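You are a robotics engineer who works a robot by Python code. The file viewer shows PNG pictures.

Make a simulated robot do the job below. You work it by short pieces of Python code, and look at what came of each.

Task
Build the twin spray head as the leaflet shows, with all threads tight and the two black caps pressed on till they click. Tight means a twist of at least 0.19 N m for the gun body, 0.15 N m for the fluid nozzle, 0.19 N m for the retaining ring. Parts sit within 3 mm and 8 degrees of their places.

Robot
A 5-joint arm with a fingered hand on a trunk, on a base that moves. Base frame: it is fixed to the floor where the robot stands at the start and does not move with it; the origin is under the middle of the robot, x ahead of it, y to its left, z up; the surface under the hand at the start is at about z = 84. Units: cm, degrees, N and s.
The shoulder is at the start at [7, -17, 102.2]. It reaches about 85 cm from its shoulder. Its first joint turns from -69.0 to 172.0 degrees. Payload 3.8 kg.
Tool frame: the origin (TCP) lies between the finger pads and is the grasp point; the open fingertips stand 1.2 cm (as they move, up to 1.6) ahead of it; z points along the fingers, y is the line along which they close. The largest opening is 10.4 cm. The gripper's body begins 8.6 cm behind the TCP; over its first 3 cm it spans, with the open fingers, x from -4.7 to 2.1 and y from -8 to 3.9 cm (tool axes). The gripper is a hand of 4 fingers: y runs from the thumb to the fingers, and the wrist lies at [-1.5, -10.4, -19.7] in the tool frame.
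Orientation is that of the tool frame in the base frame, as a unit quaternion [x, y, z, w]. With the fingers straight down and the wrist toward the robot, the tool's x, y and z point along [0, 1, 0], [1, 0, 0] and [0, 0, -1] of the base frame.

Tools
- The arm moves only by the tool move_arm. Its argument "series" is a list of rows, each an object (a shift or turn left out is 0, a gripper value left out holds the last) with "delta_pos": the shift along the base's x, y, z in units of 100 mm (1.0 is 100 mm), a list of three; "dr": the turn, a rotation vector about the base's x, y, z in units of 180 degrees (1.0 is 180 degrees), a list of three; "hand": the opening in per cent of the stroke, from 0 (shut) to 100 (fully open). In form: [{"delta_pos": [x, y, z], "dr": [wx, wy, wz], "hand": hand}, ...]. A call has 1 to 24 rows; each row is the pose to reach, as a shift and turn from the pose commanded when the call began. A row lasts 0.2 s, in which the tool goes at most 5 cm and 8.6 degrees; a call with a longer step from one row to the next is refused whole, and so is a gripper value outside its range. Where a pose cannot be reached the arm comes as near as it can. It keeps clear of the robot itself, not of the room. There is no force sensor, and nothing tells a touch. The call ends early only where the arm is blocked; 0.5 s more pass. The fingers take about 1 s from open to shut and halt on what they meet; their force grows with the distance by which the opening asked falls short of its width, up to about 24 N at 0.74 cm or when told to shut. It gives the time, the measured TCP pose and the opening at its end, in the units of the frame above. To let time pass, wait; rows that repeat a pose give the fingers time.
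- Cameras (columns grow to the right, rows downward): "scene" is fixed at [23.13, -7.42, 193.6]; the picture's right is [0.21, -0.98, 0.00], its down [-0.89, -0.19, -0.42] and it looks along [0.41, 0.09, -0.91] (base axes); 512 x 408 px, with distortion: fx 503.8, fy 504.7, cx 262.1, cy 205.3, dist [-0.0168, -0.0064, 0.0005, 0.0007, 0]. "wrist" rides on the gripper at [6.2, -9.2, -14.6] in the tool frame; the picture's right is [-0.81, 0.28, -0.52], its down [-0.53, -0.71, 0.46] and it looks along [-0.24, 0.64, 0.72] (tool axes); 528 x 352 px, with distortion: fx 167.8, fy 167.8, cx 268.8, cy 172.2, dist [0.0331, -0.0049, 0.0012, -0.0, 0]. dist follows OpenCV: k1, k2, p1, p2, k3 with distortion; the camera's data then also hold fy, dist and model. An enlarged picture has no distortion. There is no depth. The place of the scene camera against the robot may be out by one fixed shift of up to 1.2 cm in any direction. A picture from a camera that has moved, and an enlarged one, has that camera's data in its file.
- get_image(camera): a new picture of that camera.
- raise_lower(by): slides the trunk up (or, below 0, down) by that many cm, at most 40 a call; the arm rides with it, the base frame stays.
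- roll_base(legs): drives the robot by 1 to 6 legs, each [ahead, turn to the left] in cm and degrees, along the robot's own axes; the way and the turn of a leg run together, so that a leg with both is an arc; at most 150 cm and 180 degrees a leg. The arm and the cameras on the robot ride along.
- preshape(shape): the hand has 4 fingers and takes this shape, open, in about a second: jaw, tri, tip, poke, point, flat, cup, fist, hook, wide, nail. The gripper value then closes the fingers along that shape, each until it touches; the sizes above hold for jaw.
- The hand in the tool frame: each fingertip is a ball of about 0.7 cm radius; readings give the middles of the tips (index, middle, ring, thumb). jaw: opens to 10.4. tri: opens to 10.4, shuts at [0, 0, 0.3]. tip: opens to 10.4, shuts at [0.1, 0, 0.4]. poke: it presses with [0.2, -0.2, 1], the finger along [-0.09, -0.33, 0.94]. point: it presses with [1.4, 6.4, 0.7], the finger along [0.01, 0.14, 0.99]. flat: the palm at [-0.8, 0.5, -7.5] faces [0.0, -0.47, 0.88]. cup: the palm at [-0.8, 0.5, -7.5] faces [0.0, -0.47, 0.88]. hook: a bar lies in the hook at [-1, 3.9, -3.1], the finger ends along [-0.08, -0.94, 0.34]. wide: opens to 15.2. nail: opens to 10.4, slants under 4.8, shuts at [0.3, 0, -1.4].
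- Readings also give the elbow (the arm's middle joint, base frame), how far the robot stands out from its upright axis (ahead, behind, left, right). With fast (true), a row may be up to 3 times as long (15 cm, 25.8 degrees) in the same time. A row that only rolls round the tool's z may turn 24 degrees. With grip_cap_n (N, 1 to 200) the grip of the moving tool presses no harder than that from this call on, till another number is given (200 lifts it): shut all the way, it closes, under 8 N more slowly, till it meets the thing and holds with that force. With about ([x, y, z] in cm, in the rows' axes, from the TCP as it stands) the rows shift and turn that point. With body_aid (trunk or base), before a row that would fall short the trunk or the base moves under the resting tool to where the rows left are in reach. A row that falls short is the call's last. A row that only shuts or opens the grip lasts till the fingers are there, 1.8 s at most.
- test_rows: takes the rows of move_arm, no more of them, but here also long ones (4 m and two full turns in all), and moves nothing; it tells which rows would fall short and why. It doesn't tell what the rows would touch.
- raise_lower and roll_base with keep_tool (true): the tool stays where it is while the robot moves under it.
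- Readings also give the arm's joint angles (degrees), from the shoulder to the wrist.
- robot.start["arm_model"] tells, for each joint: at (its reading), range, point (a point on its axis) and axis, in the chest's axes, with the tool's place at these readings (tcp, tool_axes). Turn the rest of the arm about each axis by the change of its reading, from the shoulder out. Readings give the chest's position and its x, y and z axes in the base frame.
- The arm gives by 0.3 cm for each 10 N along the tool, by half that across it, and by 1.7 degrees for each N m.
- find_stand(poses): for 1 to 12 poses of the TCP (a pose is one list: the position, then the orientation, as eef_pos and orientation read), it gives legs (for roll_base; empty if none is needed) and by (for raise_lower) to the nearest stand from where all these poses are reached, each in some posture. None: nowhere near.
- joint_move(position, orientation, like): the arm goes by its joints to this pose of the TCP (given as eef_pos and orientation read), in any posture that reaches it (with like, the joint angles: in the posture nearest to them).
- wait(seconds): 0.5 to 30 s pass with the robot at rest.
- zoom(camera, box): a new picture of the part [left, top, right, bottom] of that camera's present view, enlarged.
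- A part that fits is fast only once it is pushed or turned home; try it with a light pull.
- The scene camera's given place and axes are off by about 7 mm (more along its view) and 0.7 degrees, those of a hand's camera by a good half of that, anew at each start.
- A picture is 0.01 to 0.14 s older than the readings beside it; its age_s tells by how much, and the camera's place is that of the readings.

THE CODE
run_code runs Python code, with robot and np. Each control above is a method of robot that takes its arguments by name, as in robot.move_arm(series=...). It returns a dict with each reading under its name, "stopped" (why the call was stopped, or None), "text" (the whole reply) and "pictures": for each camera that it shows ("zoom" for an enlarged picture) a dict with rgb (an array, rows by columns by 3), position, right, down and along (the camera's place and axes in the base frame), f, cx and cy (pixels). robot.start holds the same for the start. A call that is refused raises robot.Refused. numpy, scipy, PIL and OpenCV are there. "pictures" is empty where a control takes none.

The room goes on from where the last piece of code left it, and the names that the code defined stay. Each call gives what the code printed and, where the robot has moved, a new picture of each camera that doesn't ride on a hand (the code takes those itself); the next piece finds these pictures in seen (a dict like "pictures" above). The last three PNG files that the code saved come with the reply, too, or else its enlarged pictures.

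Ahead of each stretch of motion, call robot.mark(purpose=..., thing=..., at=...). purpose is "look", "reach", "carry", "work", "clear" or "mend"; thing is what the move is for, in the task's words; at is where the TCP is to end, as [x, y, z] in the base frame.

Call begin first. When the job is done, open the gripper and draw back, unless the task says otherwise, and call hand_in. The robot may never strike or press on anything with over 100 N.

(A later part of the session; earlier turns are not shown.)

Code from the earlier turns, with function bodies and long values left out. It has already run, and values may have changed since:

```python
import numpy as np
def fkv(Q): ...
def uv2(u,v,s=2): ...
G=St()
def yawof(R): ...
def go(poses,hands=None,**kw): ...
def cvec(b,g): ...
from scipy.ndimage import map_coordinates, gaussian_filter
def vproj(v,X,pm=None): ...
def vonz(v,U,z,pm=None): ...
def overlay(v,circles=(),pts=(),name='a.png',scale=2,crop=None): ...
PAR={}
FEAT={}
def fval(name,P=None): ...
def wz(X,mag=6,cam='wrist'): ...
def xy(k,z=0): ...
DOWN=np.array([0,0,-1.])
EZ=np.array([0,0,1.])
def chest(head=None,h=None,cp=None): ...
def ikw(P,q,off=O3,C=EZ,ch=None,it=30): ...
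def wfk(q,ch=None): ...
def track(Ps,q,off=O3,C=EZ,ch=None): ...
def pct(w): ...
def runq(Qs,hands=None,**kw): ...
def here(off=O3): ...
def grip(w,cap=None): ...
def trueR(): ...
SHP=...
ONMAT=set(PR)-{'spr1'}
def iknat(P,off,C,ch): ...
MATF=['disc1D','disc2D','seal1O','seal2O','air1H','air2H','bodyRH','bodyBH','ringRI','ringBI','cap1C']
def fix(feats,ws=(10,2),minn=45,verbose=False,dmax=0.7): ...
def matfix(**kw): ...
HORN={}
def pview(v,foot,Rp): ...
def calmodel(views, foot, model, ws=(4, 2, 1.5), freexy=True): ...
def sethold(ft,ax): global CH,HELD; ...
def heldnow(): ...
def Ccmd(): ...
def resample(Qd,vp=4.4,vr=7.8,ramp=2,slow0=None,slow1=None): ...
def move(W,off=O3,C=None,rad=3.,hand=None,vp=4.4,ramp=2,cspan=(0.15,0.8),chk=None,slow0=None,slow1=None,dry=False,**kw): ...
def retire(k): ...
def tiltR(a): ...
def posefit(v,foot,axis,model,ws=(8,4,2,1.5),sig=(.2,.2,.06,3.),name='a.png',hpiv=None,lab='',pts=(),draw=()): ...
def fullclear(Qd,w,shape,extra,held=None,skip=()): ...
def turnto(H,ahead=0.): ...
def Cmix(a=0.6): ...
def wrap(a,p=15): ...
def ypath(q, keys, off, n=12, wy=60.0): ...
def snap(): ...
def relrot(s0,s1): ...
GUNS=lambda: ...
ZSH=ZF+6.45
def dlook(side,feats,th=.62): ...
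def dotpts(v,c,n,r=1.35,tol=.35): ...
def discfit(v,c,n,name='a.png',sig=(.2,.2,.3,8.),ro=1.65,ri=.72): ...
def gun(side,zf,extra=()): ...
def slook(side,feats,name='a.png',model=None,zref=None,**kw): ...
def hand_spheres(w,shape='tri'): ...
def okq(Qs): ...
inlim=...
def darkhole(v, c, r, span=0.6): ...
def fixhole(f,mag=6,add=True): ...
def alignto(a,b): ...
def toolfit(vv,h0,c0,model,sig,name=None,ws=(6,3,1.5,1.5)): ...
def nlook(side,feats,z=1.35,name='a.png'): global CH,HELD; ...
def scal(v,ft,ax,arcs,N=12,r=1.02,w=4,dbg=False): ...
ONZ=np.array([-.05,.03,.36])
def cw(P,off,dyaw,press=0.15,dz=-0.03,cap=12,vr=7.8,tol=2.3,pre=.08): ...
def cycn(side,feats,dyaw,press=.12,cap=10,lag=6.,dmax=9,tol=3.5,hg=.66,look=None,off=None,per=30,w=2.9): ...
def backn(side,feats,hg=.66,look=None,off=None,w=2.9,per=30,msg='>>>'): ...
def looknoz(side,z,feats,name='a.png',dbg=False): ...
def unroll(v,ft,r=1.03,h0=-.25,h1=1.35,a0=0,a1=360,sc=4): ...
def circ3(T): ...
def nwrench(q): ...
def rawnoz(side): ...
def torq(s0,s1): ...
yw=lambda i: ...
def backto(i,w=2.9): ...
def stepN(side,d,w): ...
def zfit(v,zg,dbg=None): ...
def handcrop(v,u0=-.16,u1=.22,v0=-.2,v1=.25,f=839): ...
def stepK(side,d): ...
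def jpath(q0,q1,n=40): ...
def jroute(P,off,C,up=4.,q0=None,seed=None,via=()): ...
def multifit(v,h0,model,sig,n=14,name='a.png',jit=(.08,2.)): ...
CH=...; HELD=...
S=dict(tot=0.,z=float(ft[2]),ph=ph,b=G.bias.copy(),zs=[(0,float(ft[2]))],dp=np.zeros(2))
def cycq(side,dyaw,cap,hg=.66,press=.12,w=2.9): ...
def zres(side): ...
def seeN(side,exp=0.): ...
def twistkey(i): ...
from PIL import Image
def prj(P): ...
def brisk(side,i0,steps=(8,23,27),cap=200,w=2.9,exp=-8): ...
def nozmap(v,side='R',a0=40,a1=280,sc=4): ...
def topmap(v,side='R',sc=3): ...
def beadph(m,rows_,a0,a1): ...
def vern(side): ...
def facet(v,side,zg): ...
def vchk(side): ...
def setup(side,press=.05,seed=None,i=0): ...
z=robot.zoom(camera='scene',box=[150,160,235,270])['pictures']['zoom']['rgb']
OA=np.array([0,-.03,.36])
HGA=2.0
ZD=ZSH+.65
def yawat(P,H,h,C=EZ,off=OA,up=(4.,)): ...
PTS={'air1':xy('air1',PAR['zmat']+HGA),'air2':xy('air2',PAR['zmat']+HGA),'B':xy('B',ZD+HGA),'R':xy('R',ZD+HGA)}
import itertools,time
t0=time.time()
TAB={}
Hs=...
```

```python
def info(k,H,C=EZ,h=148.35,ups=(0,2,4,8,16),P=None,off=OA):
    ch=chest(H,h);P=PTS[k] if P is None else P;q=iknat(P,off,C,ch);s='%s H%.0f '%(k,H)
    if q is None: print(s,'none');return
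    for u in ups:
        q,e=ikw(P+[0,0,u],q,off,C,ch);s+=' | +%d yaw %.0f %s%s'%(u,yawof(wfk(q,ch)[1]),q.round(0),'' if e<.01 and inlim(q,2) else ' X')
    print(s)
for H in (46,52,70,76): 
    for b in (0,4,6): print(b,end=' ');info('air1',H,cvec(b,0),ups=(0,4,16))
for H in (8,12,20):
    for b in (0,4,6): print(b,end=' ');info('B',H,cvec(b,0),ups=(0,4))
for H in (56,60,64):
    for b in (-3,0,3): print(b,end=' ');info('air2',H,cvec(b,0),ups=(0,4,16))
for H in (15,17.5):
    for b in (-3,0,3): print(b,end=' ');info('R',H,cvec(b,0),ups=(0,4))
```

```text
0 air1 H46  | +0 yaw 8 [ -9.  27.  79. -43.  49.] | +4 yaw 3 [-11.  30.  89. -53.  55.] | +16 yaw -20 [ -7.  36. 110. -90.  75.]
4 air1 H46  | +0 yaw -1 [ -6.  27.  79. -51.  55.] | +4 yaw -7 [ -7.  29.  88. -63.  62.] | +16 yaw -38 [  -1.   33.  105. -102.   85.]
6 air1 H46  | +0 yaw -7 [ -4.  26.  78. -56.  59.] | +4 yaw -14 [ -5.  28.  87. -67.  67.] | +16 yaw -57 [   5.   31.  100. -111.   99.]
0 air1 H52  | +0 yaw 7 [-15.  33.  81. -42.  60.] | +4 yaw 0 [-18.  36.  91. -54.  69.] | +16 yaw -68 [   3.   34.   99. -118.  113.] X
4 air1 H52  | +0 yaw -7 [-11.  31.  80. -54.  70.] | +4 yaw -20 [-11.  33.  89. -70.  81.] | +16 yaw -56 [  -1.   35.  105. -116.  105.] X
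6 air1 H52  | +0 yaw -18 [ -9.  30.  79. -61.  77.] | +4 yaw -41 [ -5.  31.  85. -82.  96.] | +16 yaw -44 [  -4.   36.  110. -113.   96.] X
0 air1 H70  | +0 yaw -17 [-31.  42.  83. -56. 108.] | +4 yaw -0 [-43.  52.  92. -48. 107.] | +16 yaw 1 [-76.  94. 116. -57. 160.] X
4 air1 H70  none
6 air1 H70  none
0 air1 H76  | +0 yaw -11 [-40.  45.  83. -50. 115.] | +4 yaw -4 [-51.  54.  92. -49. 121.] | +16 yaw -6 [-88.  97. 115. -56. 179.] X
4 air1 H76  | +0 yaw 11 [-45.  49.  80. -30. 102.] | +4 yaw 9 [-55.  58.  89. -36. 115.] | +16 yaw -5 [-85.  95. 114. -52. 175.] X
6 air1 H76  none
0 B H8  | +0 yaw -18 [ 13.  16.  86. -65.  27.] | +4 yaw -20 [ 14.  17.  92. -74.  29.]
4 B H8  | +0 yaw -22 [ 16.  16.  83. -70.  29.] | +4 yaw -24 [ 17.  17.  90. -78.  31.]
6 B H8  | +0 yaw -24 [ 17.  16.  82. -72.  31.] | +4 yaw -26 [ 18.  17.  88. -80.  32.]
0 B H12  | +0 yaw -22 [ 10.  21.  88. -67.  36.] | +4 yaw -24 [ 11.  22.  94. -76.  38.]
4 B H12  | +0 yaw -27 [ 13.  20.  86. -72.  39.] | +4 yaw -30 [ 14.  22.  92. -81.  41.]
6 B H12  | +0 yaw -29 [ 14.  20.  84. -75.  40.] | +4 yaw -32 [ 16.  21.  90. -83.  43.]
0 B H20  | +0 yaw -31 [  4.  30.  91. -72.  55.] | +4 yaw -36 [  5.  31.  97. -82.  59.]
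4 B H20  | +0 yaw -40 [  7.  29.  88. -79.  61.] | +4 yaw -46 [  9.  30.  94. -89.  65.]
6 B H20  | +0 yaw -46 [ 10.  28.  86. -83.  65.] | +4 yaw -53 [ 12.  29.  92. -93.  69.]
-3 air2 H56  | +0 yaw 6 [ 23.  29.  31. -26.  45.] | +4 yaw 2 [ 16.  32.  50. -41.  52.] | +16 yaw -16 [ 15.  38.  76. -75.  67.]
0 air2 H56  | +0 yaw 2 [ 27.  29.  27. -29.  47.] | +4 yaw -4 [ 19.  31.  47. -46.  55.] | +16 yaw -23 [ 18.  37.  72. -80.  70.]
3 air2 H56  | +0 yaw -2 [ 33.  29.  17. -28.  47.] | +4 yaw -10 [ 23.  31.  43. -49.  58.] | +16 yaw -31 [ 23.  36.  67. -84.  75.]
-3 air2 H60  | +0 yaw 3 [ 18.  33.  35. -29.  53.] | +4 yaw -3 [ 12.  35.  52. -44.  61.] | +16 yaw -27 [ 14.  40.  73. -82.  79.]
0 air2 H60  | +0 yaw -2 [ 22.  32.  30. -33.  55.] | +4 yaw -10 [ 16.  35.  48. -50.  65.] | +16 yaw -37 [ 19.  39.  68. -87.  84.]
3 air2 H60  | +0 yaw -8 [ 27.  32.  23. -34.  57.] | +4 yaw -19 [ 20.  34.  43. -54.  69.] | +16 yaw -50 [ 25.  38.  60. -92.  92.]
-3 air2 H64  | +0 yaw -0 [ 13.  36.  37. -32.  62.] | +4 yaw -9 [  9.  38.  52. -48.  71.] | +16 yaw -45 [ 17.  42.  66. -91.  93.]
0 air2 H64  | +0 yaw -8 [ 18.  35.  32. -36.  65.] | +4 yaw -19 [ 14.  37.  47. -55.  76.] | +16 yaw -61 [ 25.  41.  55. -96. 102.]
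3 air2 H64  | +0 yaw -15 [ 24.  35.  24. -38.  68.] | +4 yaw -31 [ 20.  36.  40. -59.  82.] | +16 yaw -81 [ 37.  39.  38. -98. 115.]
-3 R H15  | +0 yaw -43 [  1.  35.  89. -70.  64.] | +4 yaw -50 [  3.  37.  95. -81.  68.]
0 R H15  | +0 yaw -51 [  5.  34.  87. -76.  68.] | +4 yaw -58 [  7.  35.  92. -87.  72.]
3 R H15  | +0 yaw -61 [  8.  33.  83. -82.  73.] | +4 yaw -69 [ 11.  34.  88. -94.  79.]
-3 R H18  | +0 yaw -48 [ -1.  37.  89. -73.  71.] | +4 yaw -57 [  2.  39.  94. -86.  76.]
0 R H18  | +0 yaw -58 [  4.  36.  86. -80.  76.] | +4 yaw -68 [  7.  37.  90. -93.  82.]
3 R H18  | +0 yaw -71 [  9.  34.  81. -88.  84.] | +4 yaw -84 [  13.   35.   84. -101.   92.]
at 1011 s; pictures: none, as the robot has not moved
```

```python
CA=cvec(5,0);G.bias=np.array([0,.15,.25])
info('air1',52,CA,ups=(0,2,4.2,8));info('B',10.5,CA,ups=(0,2,3.2))
P1=here(ONZ)+[0,0,3.4];P2=here(ONZ)+[-1.5,0,4.6]
qe,e=ikw(P2-G.bias,G.twf[0],ONZ,cvec(2,0));ye=yawof(wfk(qe)[1]);print(qe.round(),ye)
Qd=ypath(G.qc,[(P1,-92,S['C']),(P2,ye,cvec(2,0))],ONZ);print(Qd[-1].round(1),fullclear(Qd,2.9,'tri',GUNS()))
Qs=resample(Qd,ramp=1);print(len(Qs),okq(Qs)['text'][:40])
robot.mark(purpose='reach',thing='air cap',at=[float(x) for x in PTS['air1']+[0,0,.35]])
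runq(Qs,[pct(2.9)]*(len(Qs)-3)+[pct(4.4)]*3);turnto(52)
print(matfix(verbose=True) and None)
```

```text
air1 H52  | +0 yaw -12 [-10.  31.  80. -57.  73.] | +2 yaw -19 [-10.  32.  84. -65.  79.] | +4 yaw -29 [ -9.  32.  88. -76.  87.] | +8 yaw -32 [-10.  34.  97. -87.  90.] X
B H10  | +0 yaw -26 [ 15.  19.  84. -73.  36.] | +2 yaw -27 [ 15.  19.  87. -77.  37.] | +3 yaw -28 [ 16.  20.  89. -79.  37.]
[  10.   34.   88. -109.  105.] -86.26842999005248
[   9.6   34.3   87.8 -109.4  104.6] {'gunB': (0.09, 0.04)}
6 every row is in reach
fingertips at the 
base [  1.14   16.51  148.303] 52.56 t 1015.1 q-qc [ 0.49 -0.05 -0.08 -0.74  0.02]
  air1H [-0.03 -0.05] -0.124 28 0.37 NO
  air2H [ 0.11 -0.06] -0.002 86 0.24 ok
  cap1C [ 0.09 -0.02] 0.002 85 0.16 ok
fix [('air2H', 0.3), ('cap1C', 0.2)] no ['air1H']
bias [-0.067  0.166  0.299] rot [-0.07  0.35 -0.55] q-qc [ 0.49 -0.05 -0.08 -0.74  0.02] vc [-0.06  0.05 -0.12]
None
at 1015 s; pictures: scene, 2267_zoom.png, 2268_zoom.png, 2269_zoom.png
```

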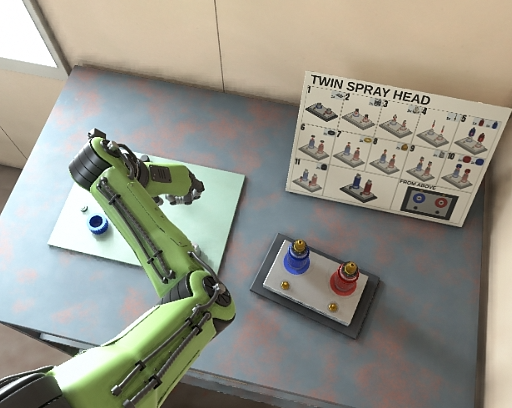

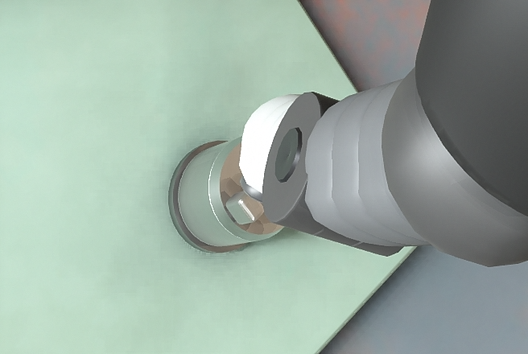

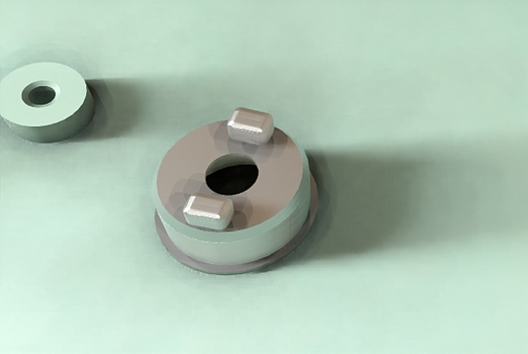

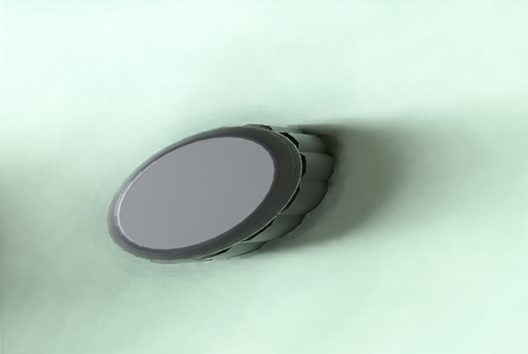

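```python
VAIR=[wz(xy('air2',PAR['zmat']+2.6),6)]
def jl(K,n=40,sm=5):
    Q=np.concatenate([np.linspace(a,b,n,endpoint=False) for a,b in zip(K[:-1],K[1:])]+[np.array(K[-1])[None]])
    p=fkv(Q)[0];s=np.r_[0,np.cumsum(np.linalg.norm(np.diff(p,axis=0),axis=1)+.08*np.abs(np.diff(Q,axis=0)).max(1)+1e-6)];m=max(8,int(s[-1]/.25))
    Q=np.stack([np.interp(np.linspace(0,s[-1],m),s,Q[:,j]) for j in range(5)],1)
    pad=min(24,m-2);Qe=np.r_[2*Q[0]-Q[pad:0:-1],Q,2*Q[-1]-Q[-2:-pad-2:-1]];return gaussian_filter(Qe,(sm,0))[pad:-pad]
def above(q,off,u):
    p,R=wfk(q);return ypath(q,[(p+R@off+G.bias+[0,0,u],yawof(R),R.T@DOWN)],off)[-1]
G.bias=np.array([0,.12,.25])
qg=iknat(PTS['air1']-G.bias,OA,CA,chest());qc1=above(qg,OA,4.2);qc2=above(qg,OA,7)
print(qg.round(),yawof(wfk(qg)[1]),qc1.round(),(wfk(qc1)[1].T@DOWN).round(3),CA.round(3))
Qd=jl([G.qc,qc2,qc1]);print(fullclear(Qd,4.4,'tri',GUNS()))
Qs=resample(Qd);print(len(Qs),okq(Qs)['text'][:30])
runq(Qs,[pct(4.4)]*len(Qs));matfix(verbose=True)
VAIR.append(wz(xy('air1',PAR['zmat']+2.4),5));Image.fromarray(VAIR[-1]['rgb']).resize((1056,704),Image.LANCZOS).save('a.png');print(FEAT['air1H'],fval('air1H'))
```

```text
[-11.  31.  79. -57.  74.] -12.715495632728986 [-14.  35.  90. -65.  77.] [0.011 0.047 0.999] [0.    0.087 0.996]
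{'air1': (2.09, 0.99)}
10 every row is in reach
fingerti
  air1H [-0.04  0.05] -0.049 57 0.39 NO
  air2H [-0.03 -0.  ] -0.002 65 0.22 NO
  ringRI [-0.02 -0.04] -0.004 54 0.16 NO
  cap1C [-0.02 -0.02] 0.011 77 0.33 ok
fix [('cap1C', 0.6)] no ['air1H', 'air2H', 'ringRI']
bias [0.094 0.268 0.153] rot [-0.27  0.17 -0.4 ] q-qc [ 0.49 -0.11  0.01 -0.74 -0.21] vc [ 0.07  0.05 -0.04]
('air1', ['zmat', 'hair'], 'rair') (array([59.022, 16.537, 88.052]), np.float64(0.49438728245619934))
at 1018 s; pictures: scene, a.png
```

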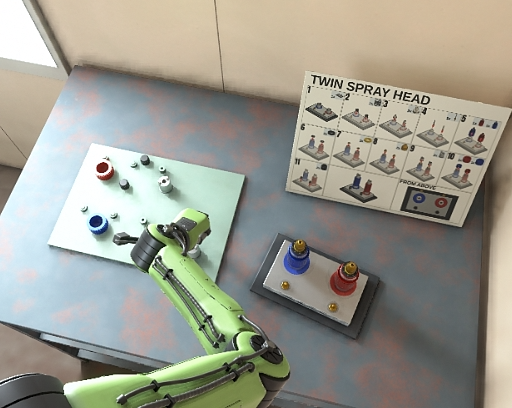

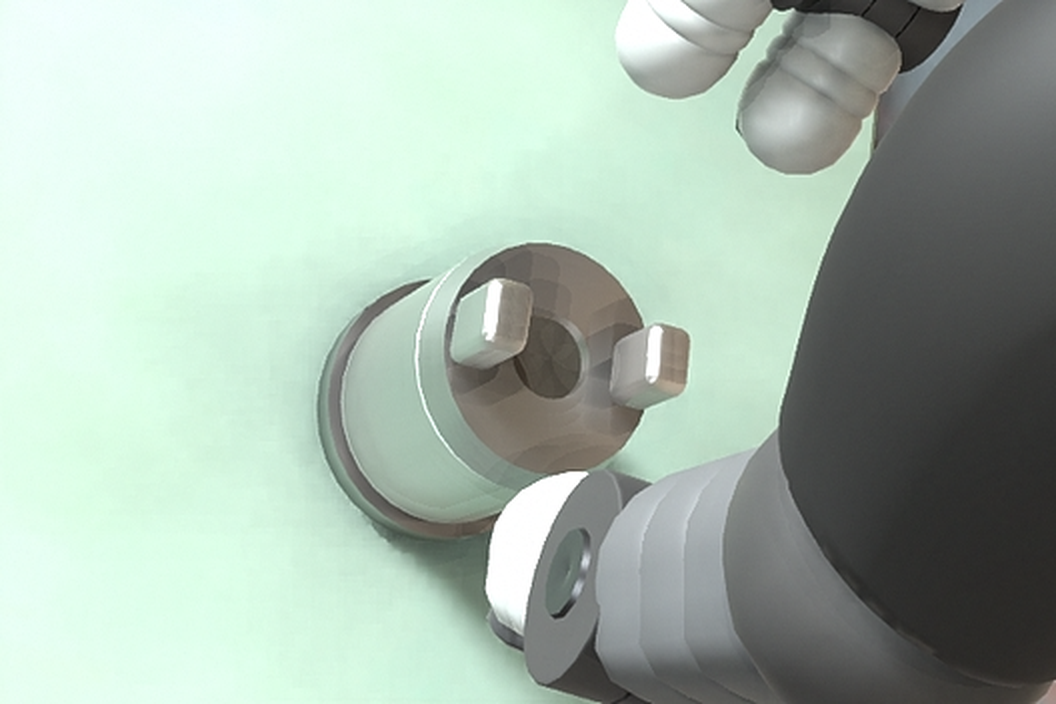

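```python
ZM=PAR['zmat']
MA=[[3.35,1.3,None,None],[2.75,1.45,(110,250),None],[.33,1.45,(110,250),None],[.33,1.74,(100,260),None]]
f1,MA1=calmodel([VAIR[1]],xy('air1',ZM),MA,ws=(8,4,2,1.5));print(f1-xy('air1',ZM),MA1)
f2,MA2=calmodel([VAIR[0]],xy('air2',ZM),MA1,ws=(4,2,1.5));print(f2-xy('air2',ZM),MA2)
overlay(VAIR[1],[(f1+[0,0,m[0]],m[1]) for m in MA1]+[(f1+[0,0,3.35],.494)],name='a.png');overlay(VAIR[0],[(f2+[0,0,m[0]],m[1]) for m in MA1]+[(f2+[0,0,3.35],.494)],name='b.png')
```

```text
[0.052 0.078 0.   ] [[np.float64(3.342), np.float64(1.34), None, None], [np.float64(2.89), np.float64(1.456), (110, 250), None], [np.float64(0.477), np.float64(1.469), (110, 250), None], [np.float64(0.06), np.float64(1.627), (100, 260), None]]
[ 0.005 -0.005  0.   ] [[np.float64(3.363), np.float64(1.346), None, None], [np.float64(2.887), np.float64(1.465), (110, 250), None], [np.float64(0.485), np.float64(1.473), (110, 250), None], [np.float64(0.043), np.float64(1.642), (100, 260), None]]
at 1018 s; pictures: a.png, b.png
```

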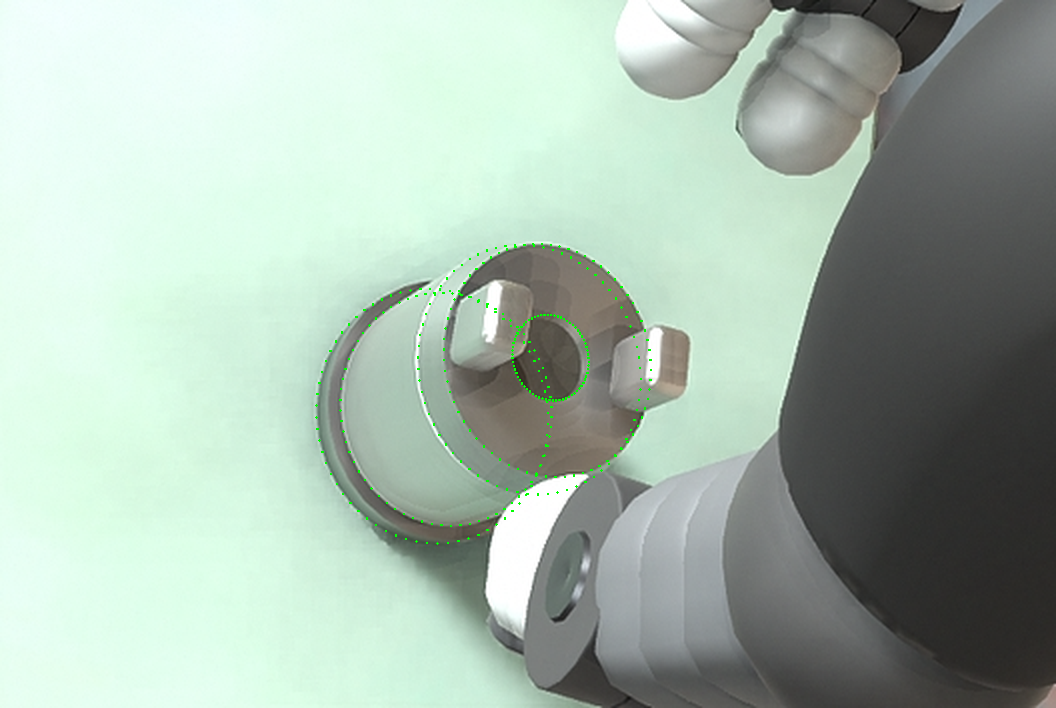

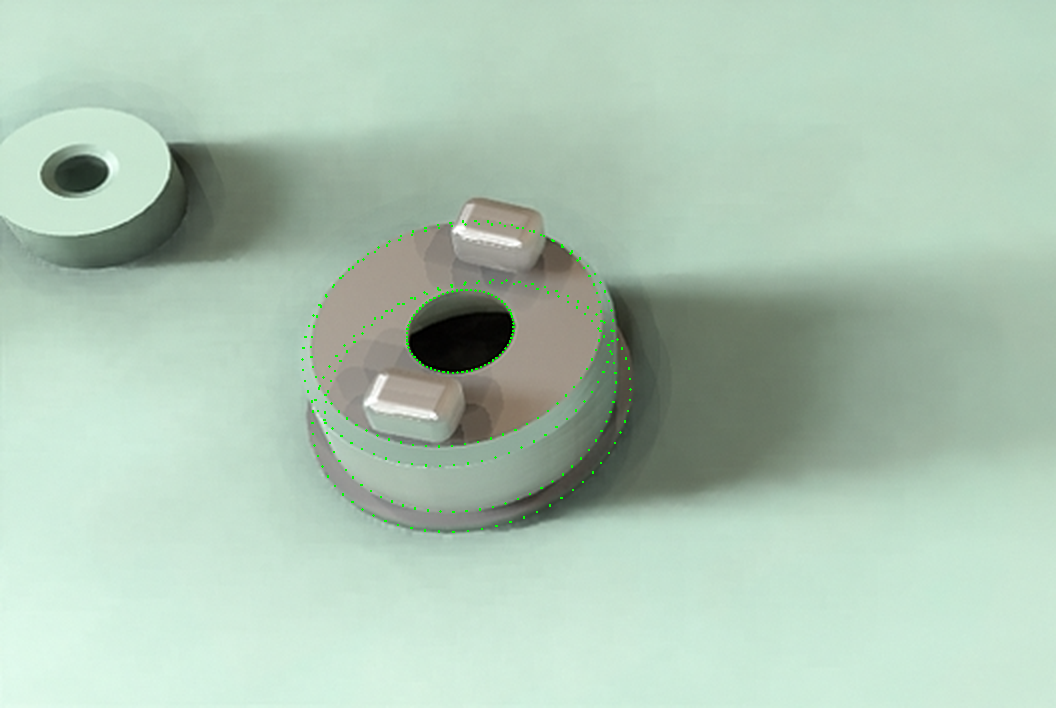

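```python
MA=[[3.35,1.343,None,None],[2.89,1.46,(110,250),None],[.48,1.47,(110,250),None],[.05,1.635,(100,260),None]]
def hornaz(v,u1,u2,z):
    X=vonz(v,np.array([uv2(*u1),uv2(*u2)]),z);d=X[1]-X[0];return np.degrees(np.arctan2(d[1],d[0])),X.mean(0),np.linalg.norm(d)
print(hornaz(VAIR[1],(510,316),(668,358),ZM+4.2),f1,hornaz(VAIR[0],(413,392),(497,217),ZM+4.2),f2)
Pg=f1+[0,0,HGA];G.bias=np.array([.08,.25,.17])
qg=iknat(Pg-G.bias,OA,CA,chest());yg=yawof(wfk(qg)[1])
Qd=ypath(G.qc,[(Pg,yg,CA)],OA);print(Qd[-1]-qg,yg,fullclear(Qd,4.4,'tri',GUNS()))
runq(resample(Qd,vp=2.2,ramp=1));grip(0,7)
fix(['cap1C','air2H','ringRI']);v=wz(f1+[0,0,2.4],5);ft,ax=posefit(v,f1,EZ,MA,sig=(.2,.2,.03,1.));sethold(ft,ax);G.v=v;print(yawof(trueR()))
```

```text
(np.float64(-87.8765104237843), array([59.126, 16.558, 88.902]), np.float64(2.0240581064714216)) [59.074 16.615 84.702] (np.float64(-45.47440565530989), array([73.786, 27.282, 88.902]), np.float64(2.103683733581283)) [73.705 27.318 84.702]
[-0.     0.     0.001 -0.     0.   ] -13.474493272177702 {'air1': (0.7, 0.92), 'table': (1.41, 0.92)}
opening 2.29 [[0.97, 1.84, 0.33], [-0.9, 1.95, 0.38], [-2.56, -0.68, -5.82], [-0.01, -1.88, 0.33]]
fix [('cap1C', 0.8), ('air2H', 0.3)] no ['ringRI']
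bias [0.001 0.31  0.247] rot [ 0.    0.13 -0.55] q-qc [ 0.34 -0.17  0.44 -1.05  0.13] vc [ 0.03 -0.   -0.07]
 moved [-0.03  -0.082  0.005] piv [ 0.008 -0.095  0.005] axis [ 0.022 -0.007  1.   ] tilt 1.4 inliers [34, 36, 43, 37] []
HELD [-0.125  0.237  2.417] CH [0.002 0.066 0.998]
-14.020224087835802
at 1020 s; pictures: scene, a.png
```

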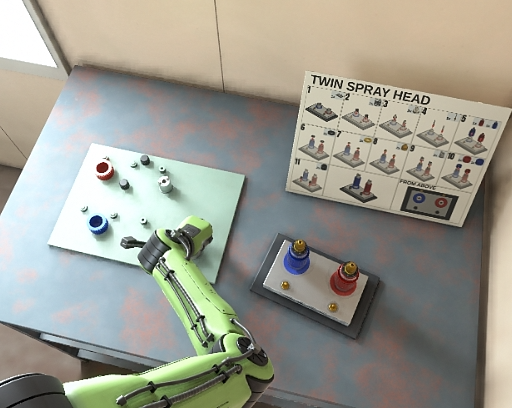

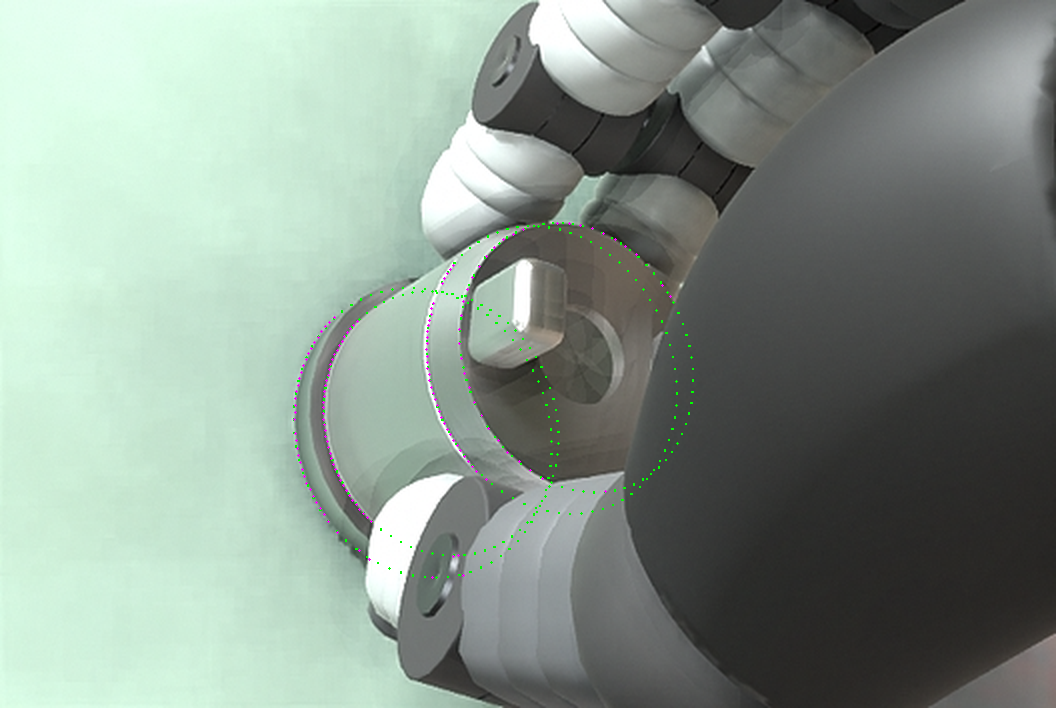

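```python
def horn1(v,u,ft,ax,h=4.2):
    v2=pview(v,ft,tiltR(ax));X=vonz(v2,np.array([uv2(*u)]),h)[0];d=tiltR(ax)@np.r_[X[:2],0];return np.degrees(np.arctan2(d[1],d[0])),np.hypot(*X[:2])
print(horn1(G.v,(541,297),ft,ax),horn1(VAIR[1],(510,316),f1,EZ),horn1(VAIR[1],(668,358),f1,EZ))
retire('air1');ONMAT.discard('air1');MATF.remove('air1H')
HB=13.5;chB=chest(HB);CH0=cvec(4.5,0)
qtop=iknat(xy('B',100.4)-[.1,.1,.2],HELD,CH0,chB);qpl=iknat(xy('B',ZD)-[.1,.1,.2],HELD,CH0,chB);print(qtop.round(),yawof(wfk(qtop,chB)[1]),yawof(wfk(qpl,chB)[1]))
qa=above(G.qc,OA,2);qb=above(G.qc,OA,5.5)
Qd=jl([G.qc,qa,qb,qtop]);print(fullclear(Qd[20:],2.9,'tri',GUNS(),held=[(.5,1.7)]))
p,R,_,_=fkv(Qd);F=G.cp+(p+R@HELD)@G.cR.T;print((F-F[0])[:22:3].round(2))
Qs=resample(Qd,slow0=(1.5,.8));print(len(Qs),okq(Qs)['text'][:30])
robot.mark(purpose='carry',thing='air cap',at=[float(x) for x in xy('B',ZD+2.4)])
```

```text
(np.float64(87.21463148967294), np.float64(0.9665034626969214)) (np.float64(89.0891065575368), np.float64(0.951348092207394)) (np.float64(-85.19166231108888), np.float64(1.0759310937518627))
[ 13.  23.  92. -82.  45.] -32.54055503607651 -29.544398445282628
{'table': (3.27, 0.0)}
[[ 0.    0.    0.  ]
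 [ 0.04 -0.01  0.63]
 [ 0.06 -0.02  1.25]
 [ 0.09 -0.03  1.88]
 [ 0.11 -0.04  2.51]
 [ 0.13 -0.04  3.15]
 [ 0.14 -0.03  3.77]
 [ 0.16  0.03  4.36]]
12 every row is in reach
fingerti
at 1020 s; pictures: scene
```

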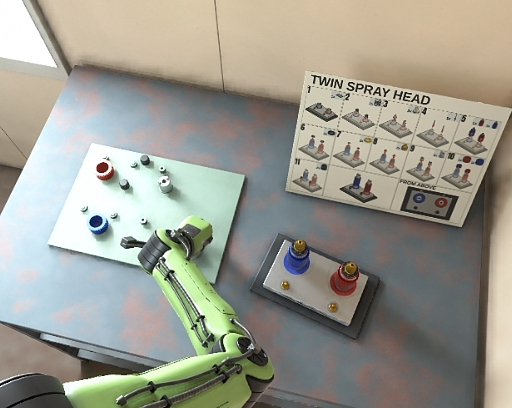

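```python
runq(Qs);turnto(13.0)
fix(['discB','discR'],verbose=True);ft,ax=heldnow();G.v=wz(ft+ax*2,4.5)
HELD,CH=toolfit(G.v,HELD,CH,MA,(.15,.15,.05,3),name='a.png');ft,ax=heldnow();print('HELD',HELD.round(3),CH.round(3),'foot off',(ft-xy('B',ZD)).round(3),ax.round(3),yawof(trueR()),G.st['opening'])
```

```text
base [  1.03   16.64  148.261] 13.28 t 1025.8 q-qc [ 0.61 -0.19 -0.2  -0.73  0.01]
  discB [-0. -0.] 0.013 66 0.27 ok
  discR [0.01 0.  ] 0.009 28 0.16 NO
fix [('discB', 0.3)] no ['discR']
bias [0.126 0.095 0.274] rot [ 0.23  0.3  -0.38] q-qc [ 0.61 -0.19 -0.2  -0.73  0.01] vc [ 0.01 -0.03 -0.07]
HELD [-0.042  0.248  2.392] [-0.002  0.086  0.996] foot off [-0.067 -0.161  3.66 ] [-0.     0.002  1.   ] -33.139909688251066 2.26
at 1026 s; pictures: scene, a.png
```

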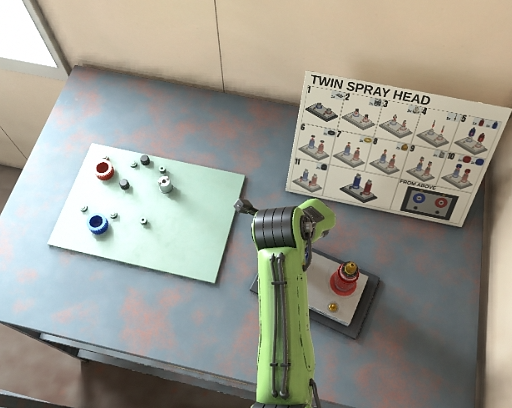

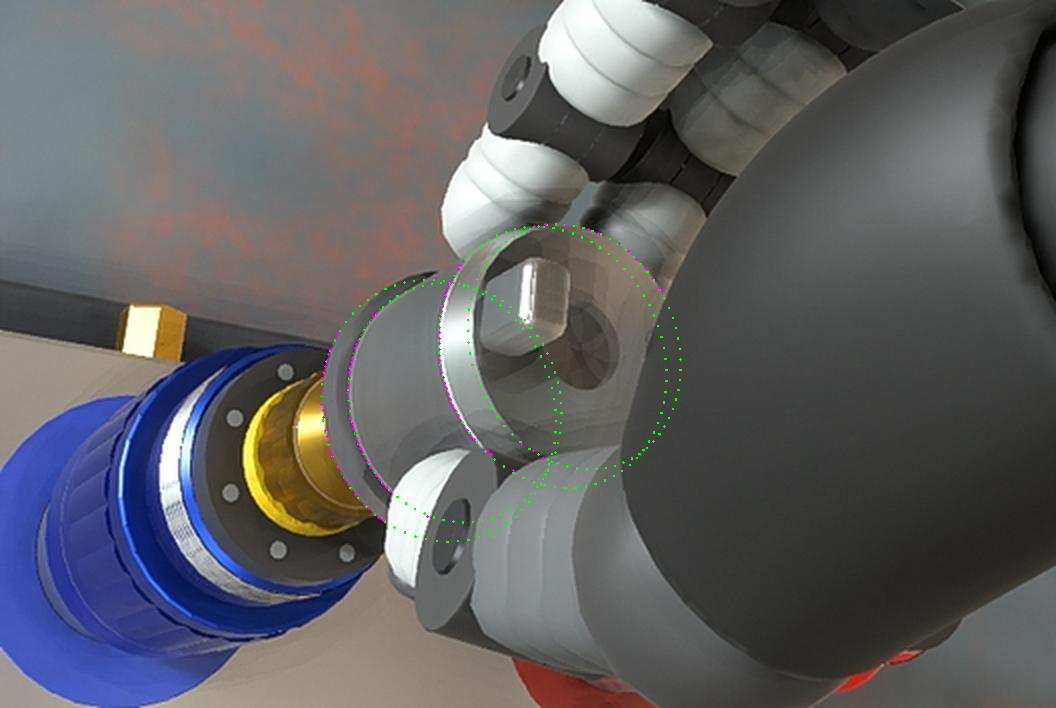

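```python
def alook(side,name='a.png'):
    global HELD,CH
    fix(['discB','discR']);ft,ax=heldnow();G.v=wz(ft+ax*2,4.5)
    HELD,CH=toolfit(G.v,HELD,CH,MA,(.15,.15,.1,3),name=name);ft,ax=heldnow();print('HELD',HELD.round(3),CH.round(3),'foot off',(ft-xy(side,ZD)).round(3),ax.round(3),'yaw %.1f'%yawof(trueR()),G.st['opening']);return ft,ax
hz=horn1(G.v,(547,288),ft,ax);print(hz,'horn line',wrap(hz[0]+3-G.pax,180))
C=Ccmd();q,e=ikw(xy('B',ZD)-G.bias,G.qc,HELD,C);print('final yaw',yawof(wfk(q)[1]),yawof(G.cmd[1]))
move([xy('B',ZD+2.9),xy('B',ZD+1.7)],HELD,C,rad=.5,vp=1.2,ramp=1)
ft,ax=alook('B')
```

```text
(np.float64(62.88722165425997), np.float64(0.9075572681484775)) horn line -10.211775521503284
final yaw -29.579636550758128 -32.7616518195237
fix [('discB', 0.2)] no ['discR']
bias [0.181 0.098 0.281] rot [ 0.25  0.47 -0.65] q-qc [ 0.72 -0.24 -0.42 -0.86  0.15] vc [-0.01  0.   -0.03]
HELD [-0.02   0.25   2.368] [-0.003  0.091  0.996] foot off [0.05  0.029 1.731] [-0.001  0.002  1.   ] yaw -31.6 2.24
at 1027 s; pictures: scene, a.png
```

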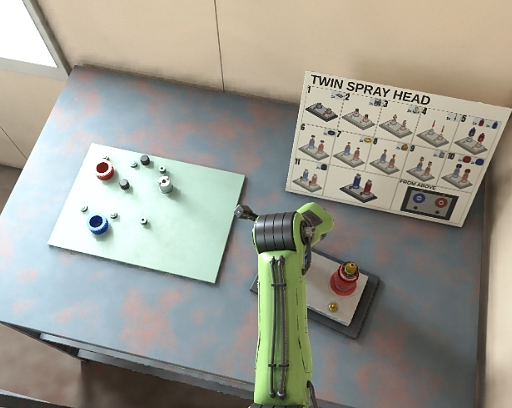

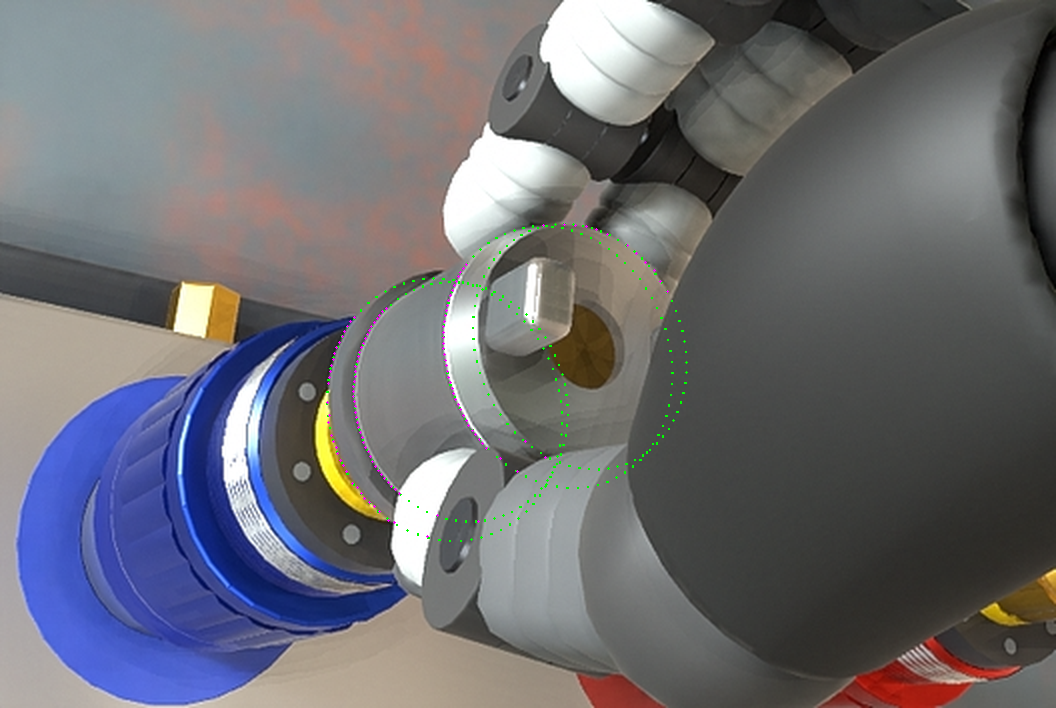

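```python
from scipy.spatial import ConvexHull
from scipy.optimize import minimize
from scipy.ndimage import map_coordinates
HP=dict(rc=1.03,t=.25,w=.4,h=4.2,rr=.08)
def hornpts(az,P=None):
    P=P or HP;a=np.radians(az);u=np.array([np.cos(a),np.sin(a),0]);n=np.array([-u[1],u[0],0]);X=[]
    th=np.radians(np.arange(0,360,15));rr=P['rr']
    for z,k in((3.35,1),(P['h']-rr,1),(P['h']-rr*.3,.7),(P['h'],0)):
        for t in th: X.append(u*(P['rc']+np.sign(np.cos(t)+1e-9)*(P['t']-rr)+k*rr*np.cos(t))+n*(np.sign(np.sin(t)+1e-9)*(P['w']-rr)+k*rr*np.sin(t))+[0,0,z])
    return np.array(X)
def hornout(v2,az,P=None,n=80):
    U=vproj(v2,hornpts(az,P));Hh=U[ConvexHull(U).vertices];Hh=np.r_[Hh,Hh[:1]];L=np.r_[0,np.cumsum(np.linalg.norm(np.diff(Hh,axis=0),axis=1))];s=np.linspace(0,L[-1],n,endpoint=False)
    f=lambda s:np.c_[np.interp(s%L[-1],L,Hh[:,0]),np.interp(s%L[-1],L,Hh[:,1])];T=f(s+1)-f(s-1);T/=np.linalg.norm(T,axis=1)[:,None];return f(s),np.c_[T[:,1],-T[:,0]]
def hornscore(v2,az,P=None,d=.8):
    U,N=hornout(v2,az,P);g=lambda X:np.stack([map_coordinates(v2['sm'][...,i],[X[:,1],X[:,0]],order=1,mode='nearest') for i in range(3)],-1)
    return np.sqrt(np.linalg.norm(g(U+d*N)-g(U-d*N),axis=1)).mean()
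V1=pview(VAIR[1],f1,np.eye(3));V0=pview(VAIR[0],f2,np.eye(3))
def tot(x,d):
    P=dict(rc=x[0],t=x[1],w=x[2],h=x[3],rr=.1);return -sum(hornscore(v,a+s,P,d) for v,a in((V1,x[4]),(V0,x[5])) for s in(0,180))
x=np.array([1.03,.25,.4,4.2,-88,-46.])
for d in(2.5,1.5,.8):
    x=minimize(tot,x,args=(d,),method='Nelder-Mead',options=dict(initial_simplex=np.r_[[x],x+np.diag([.03,.03,.03,.06,2,2])],maxfev=700)).x;print(x.round(3),tot(x,d))
HP=dict(rc=x[0],t=x[1],w=x[2],h=x[3],rr=.1)
overlay(V1,[],[hornout(V1,x[4])[0],hornout(V1,x[4]+180)[0]],'b.png')
def hornfit(v,ft,ax,az0,name='a.png',both=False,span=15):
    v2=pview(v,ft,tiltR(ax));A=az0+np.arange(-span,span+.1,.5);s=np.array([hornscore(v2,a)+(hornscore(v2,a+180) if both else 0) for a in A]);a=A[s.argmax()]
    if name: overlay(v2,[],[hornout(v2,a)[0]]+([hornout(v2,a+180)[0]] if both else []),name)
    u=tiltR(ax)@[np.cos(np.radians(a)),np.sin(np.radians(a)),0];a=np.degrees(np.arctan2(u[1],u[0]));print('horn az %.1f  off line %.1f'%(a,wrap(a-G.pax,180)),'score %.2f/%.2f'%(s.max(),np.median(s)));return a
az=hornfit(G.v,ft,ax,68)
```

```text
[  1.049   0.285   0.369   4.358 -88.635 -46.254] -34.970703
[  1.043   0.275   0.372   4.38  -88.192 -46.075] -31.761341
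[  1.06    0.262   0.381   4.316 -86.942 -45.879] -26.139004
horn az 76.5  off line 0.4 score 4.88/3.56
at 1027 s; pictures: b.png, a.png
```

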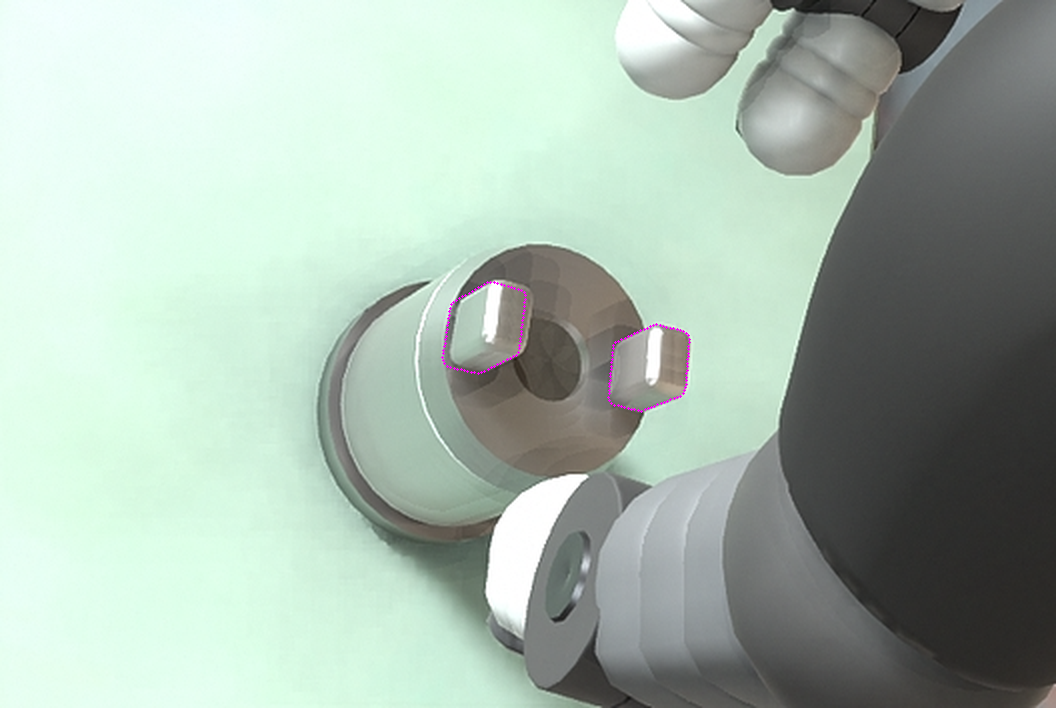

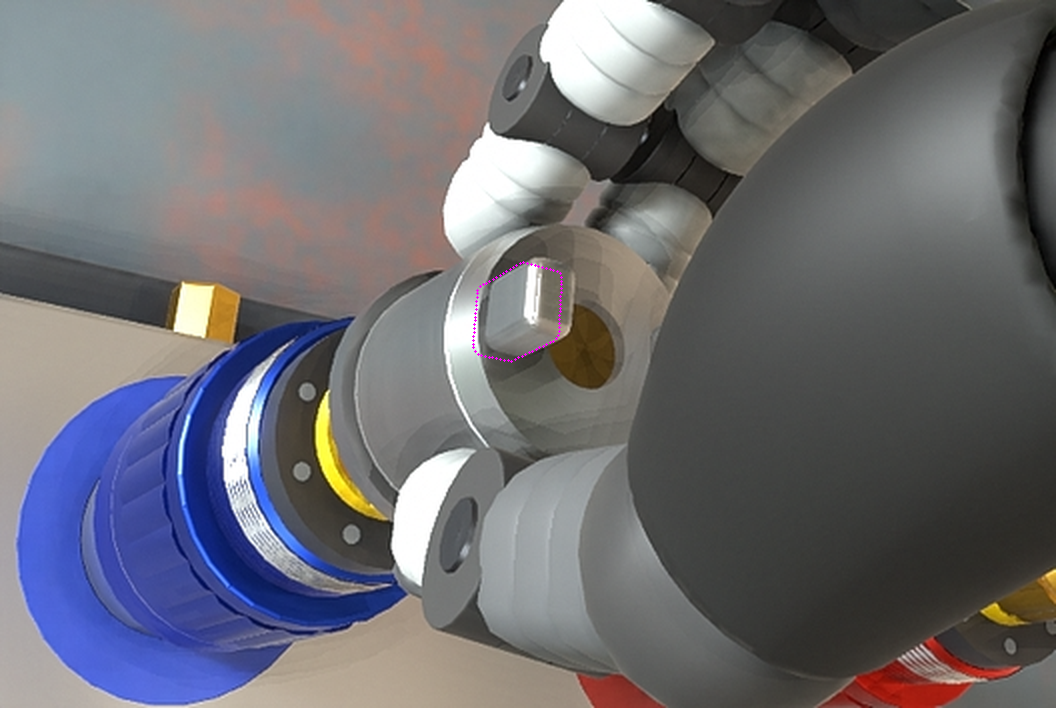

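```python
def ridge(v2,u1,u2,z=4.25):
    a,b=uv2(*u1),uv2(*u2);T=(b-a)/np.linalg.norm(b-a);N=np.array([T[1],-T[0]]);P=[]
    for s in np.linspace(.2,.8,12):
        c=a+(b-a)*s;o=np.arange(-4,4.1,.25);X=c+o[:,None]*N;g=map_coordinates(v2['sm'].mean(2),[X[:,1],X[:,0]],order=1);w=np.maximum(g-(g.max()*.6+g.min()*.4),0);P.append(c+N*(w@o)/w.sum())
    X=vonz(v2,np.array(P),z)[:,:2];d=np.linalg.svd(X-X.mean(0))[2][0];return wrap(np.degrees(np.arctan2(d[1],d[0]))+90-G.pax,180),X.mean(0).round(2)
print(ridge(V1,(495,281),(489,337)),ridge(V1,(656,326),(652,382)),wrap(-87.9-G.pax,180))
print(ridge(pview(G.v,ft,tiltR(ax)),(532,262),(529,318)))
```

```text
Traceback (most recent call last):
  File "code303", line 6, in <module>
    print(ridge(V1,(495,281),(489,337)),ridge(V1,(656,326),(652,382)),wrap(-87.9-G.pax,180))
          ~~~~~^^^^^^^^^^^^^^^^^^^^^^^^
  File "code303", line 2, in ridge
    a,b=uv2(*u1),uv2(*u2);T=(b-a)/np.linalg.norm(b-a);N=np.array([T[1],-T[0]]);P=[]
                             ~^~
TypeError: unsupported operand type(s) for -: 'tuple' and 'tuple'
at 1027 s; pictures: none, as the robot has not moved
```

```python
def ridge(v2,u1,u2,z=4.25):
    a,b=np.array(uv2(*u1)),np.array(uv2(*u2));T=(b-a)/np.linalg.norm(b-a);N=np.array([T[1],-T[0]]);P=[]
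    for s in np.linspace(.2,.8,12):
        c=a+(b-a)*s;o=np.arange(-4,4.1,.25);X=c+o[:,None]*N;g=map_coordinates(v2['sm'].mean(2),[X[:,1],X[:,0]],order=1);w=np.maximum(g-(g.max()*.6+g.min()*.4),0);P.append(c+N*(w@o)/w.sum())
    X=vonz(v2,np.array(P),z)[:,:2];d=np.linalg.svd(X-X.mean(0))[2][0];return round(wrap(np.degrees(np.arctan2(d[1],d[0]))+90-G.pax,180),1),X.mean(0).round(2)
print(ridge(V1,(495,281),(489,337)),ridge(V1,(656,326),(652,382)),wrap(-87.9-G.pax,180))
print(ridge(pview(G.v,ft,tiltR(ax)),(532,262),(529,318)))
```

```text
(np.float64(17.4), array([0.01, 1.2 ])) (np.float64(18.5), array([ 0.07, -0.85])) 16.00100282423672
(np.float64(0.3), array([0.36, 1.1 ]))
at 1027 s; pictures: none, as the robot has not moved
```

```python
move([xy('B',ZD-.12)],HELD,Cmix(.7),vp=.8,ramp=1)
ft,ax=alook('B')
```

```text
fix [('discB', 0.2)] no ['discR']
bias [0.2   0.115 0.306] rot [ 0.06  0.4  -0.32] q-qc [ 0.71 -0.24 -0.36 -0.77 -0.15] vc [ 0.03  0.02 -0.01]
HELD [-0.067  0.264  2.331] [-0.015  0.102  0.995] foot off [-0.007 -0.03  -0.06 ] [-0.005  0.02   1.   ] yaw -30.2 2.17
at 1028 s; pictures: scene, a.png
```

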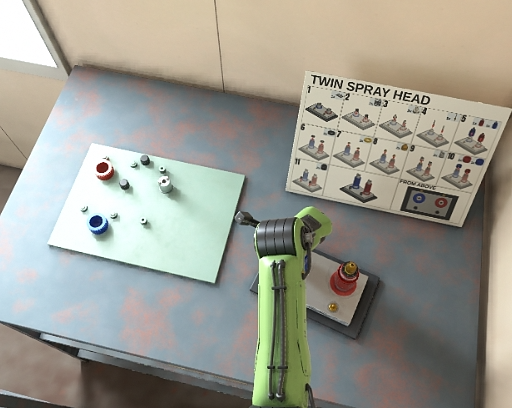

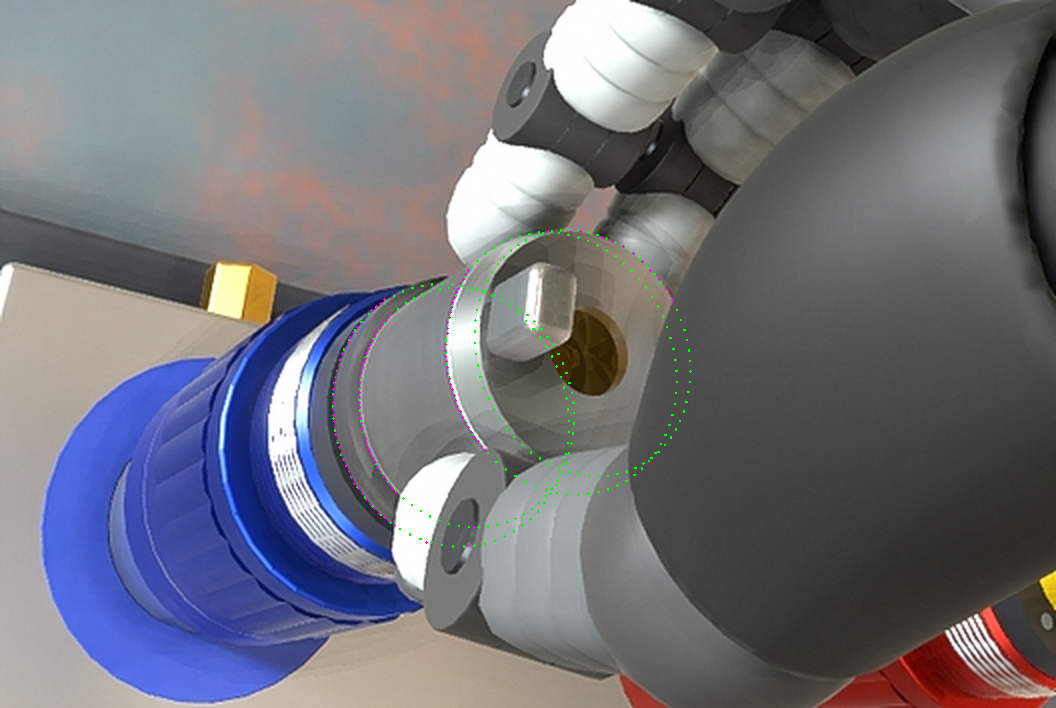

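```python
robot.mark(purpose='clear',thing='air cap',at=[float(x) for x in G.p+[0,0,4.4]])
C=G.cmd[1].T@DOWN;P0=G.cmd[0]+G.cmd[1]@OA
Qd=track([P0+[0,0,z] for z in np.linspace(0,4.5,20)],G.qc,OA,C);Qs=resample(Qd,vp=2.2,ramp=1)
go([G.cmd]+[wfk(q) for q in Qs],[pct(4.4)]*(len(Qs)+1));G.qc=Qs[-1].copy()
def aseat(side,name='a.png'):
    fix(['discB','discR']);v=wz(xy(side,ZD+2.3),5);ft,ax=posefit(v,xy(side,ZD-.08),EZ,MA,sig=(.03,.03,.15,.5),name=name);print('foot',(ft-xy(side,ZD-.08)).round(3));G.v=v
    az=hornfit(v,ft,ax,G.pax,name='b.png',both=True);return ft,ax
HP=dict(rc=1.02,t=.24,w=.375,h=4.33,rr=.1)
ft,ax=aseat('B')
```

```text
fix [('discB', 0.2)] no ['discR']
bias [0.022 0.024 0.186] rot [ 0.25  0.17 -0.36] q-qc [ 0.28 -0.11 -0.06 -0.43  0.16] vc [-0.01  0.02 -0.03]
 moved [-0.036 -0.033  0.09 ] piv [-0.038 -0.008  0.09 ] axis [-0.001  0.015  1.   ] tilt 0.8 inliers [25, 46, 59, 60] []
foot [-0.036 -0.033  0.09 ]
horn az -103.9  off line -0.0 score 8.95/6.30
at 1030 s; pictures: scene, a.png, b.png
```

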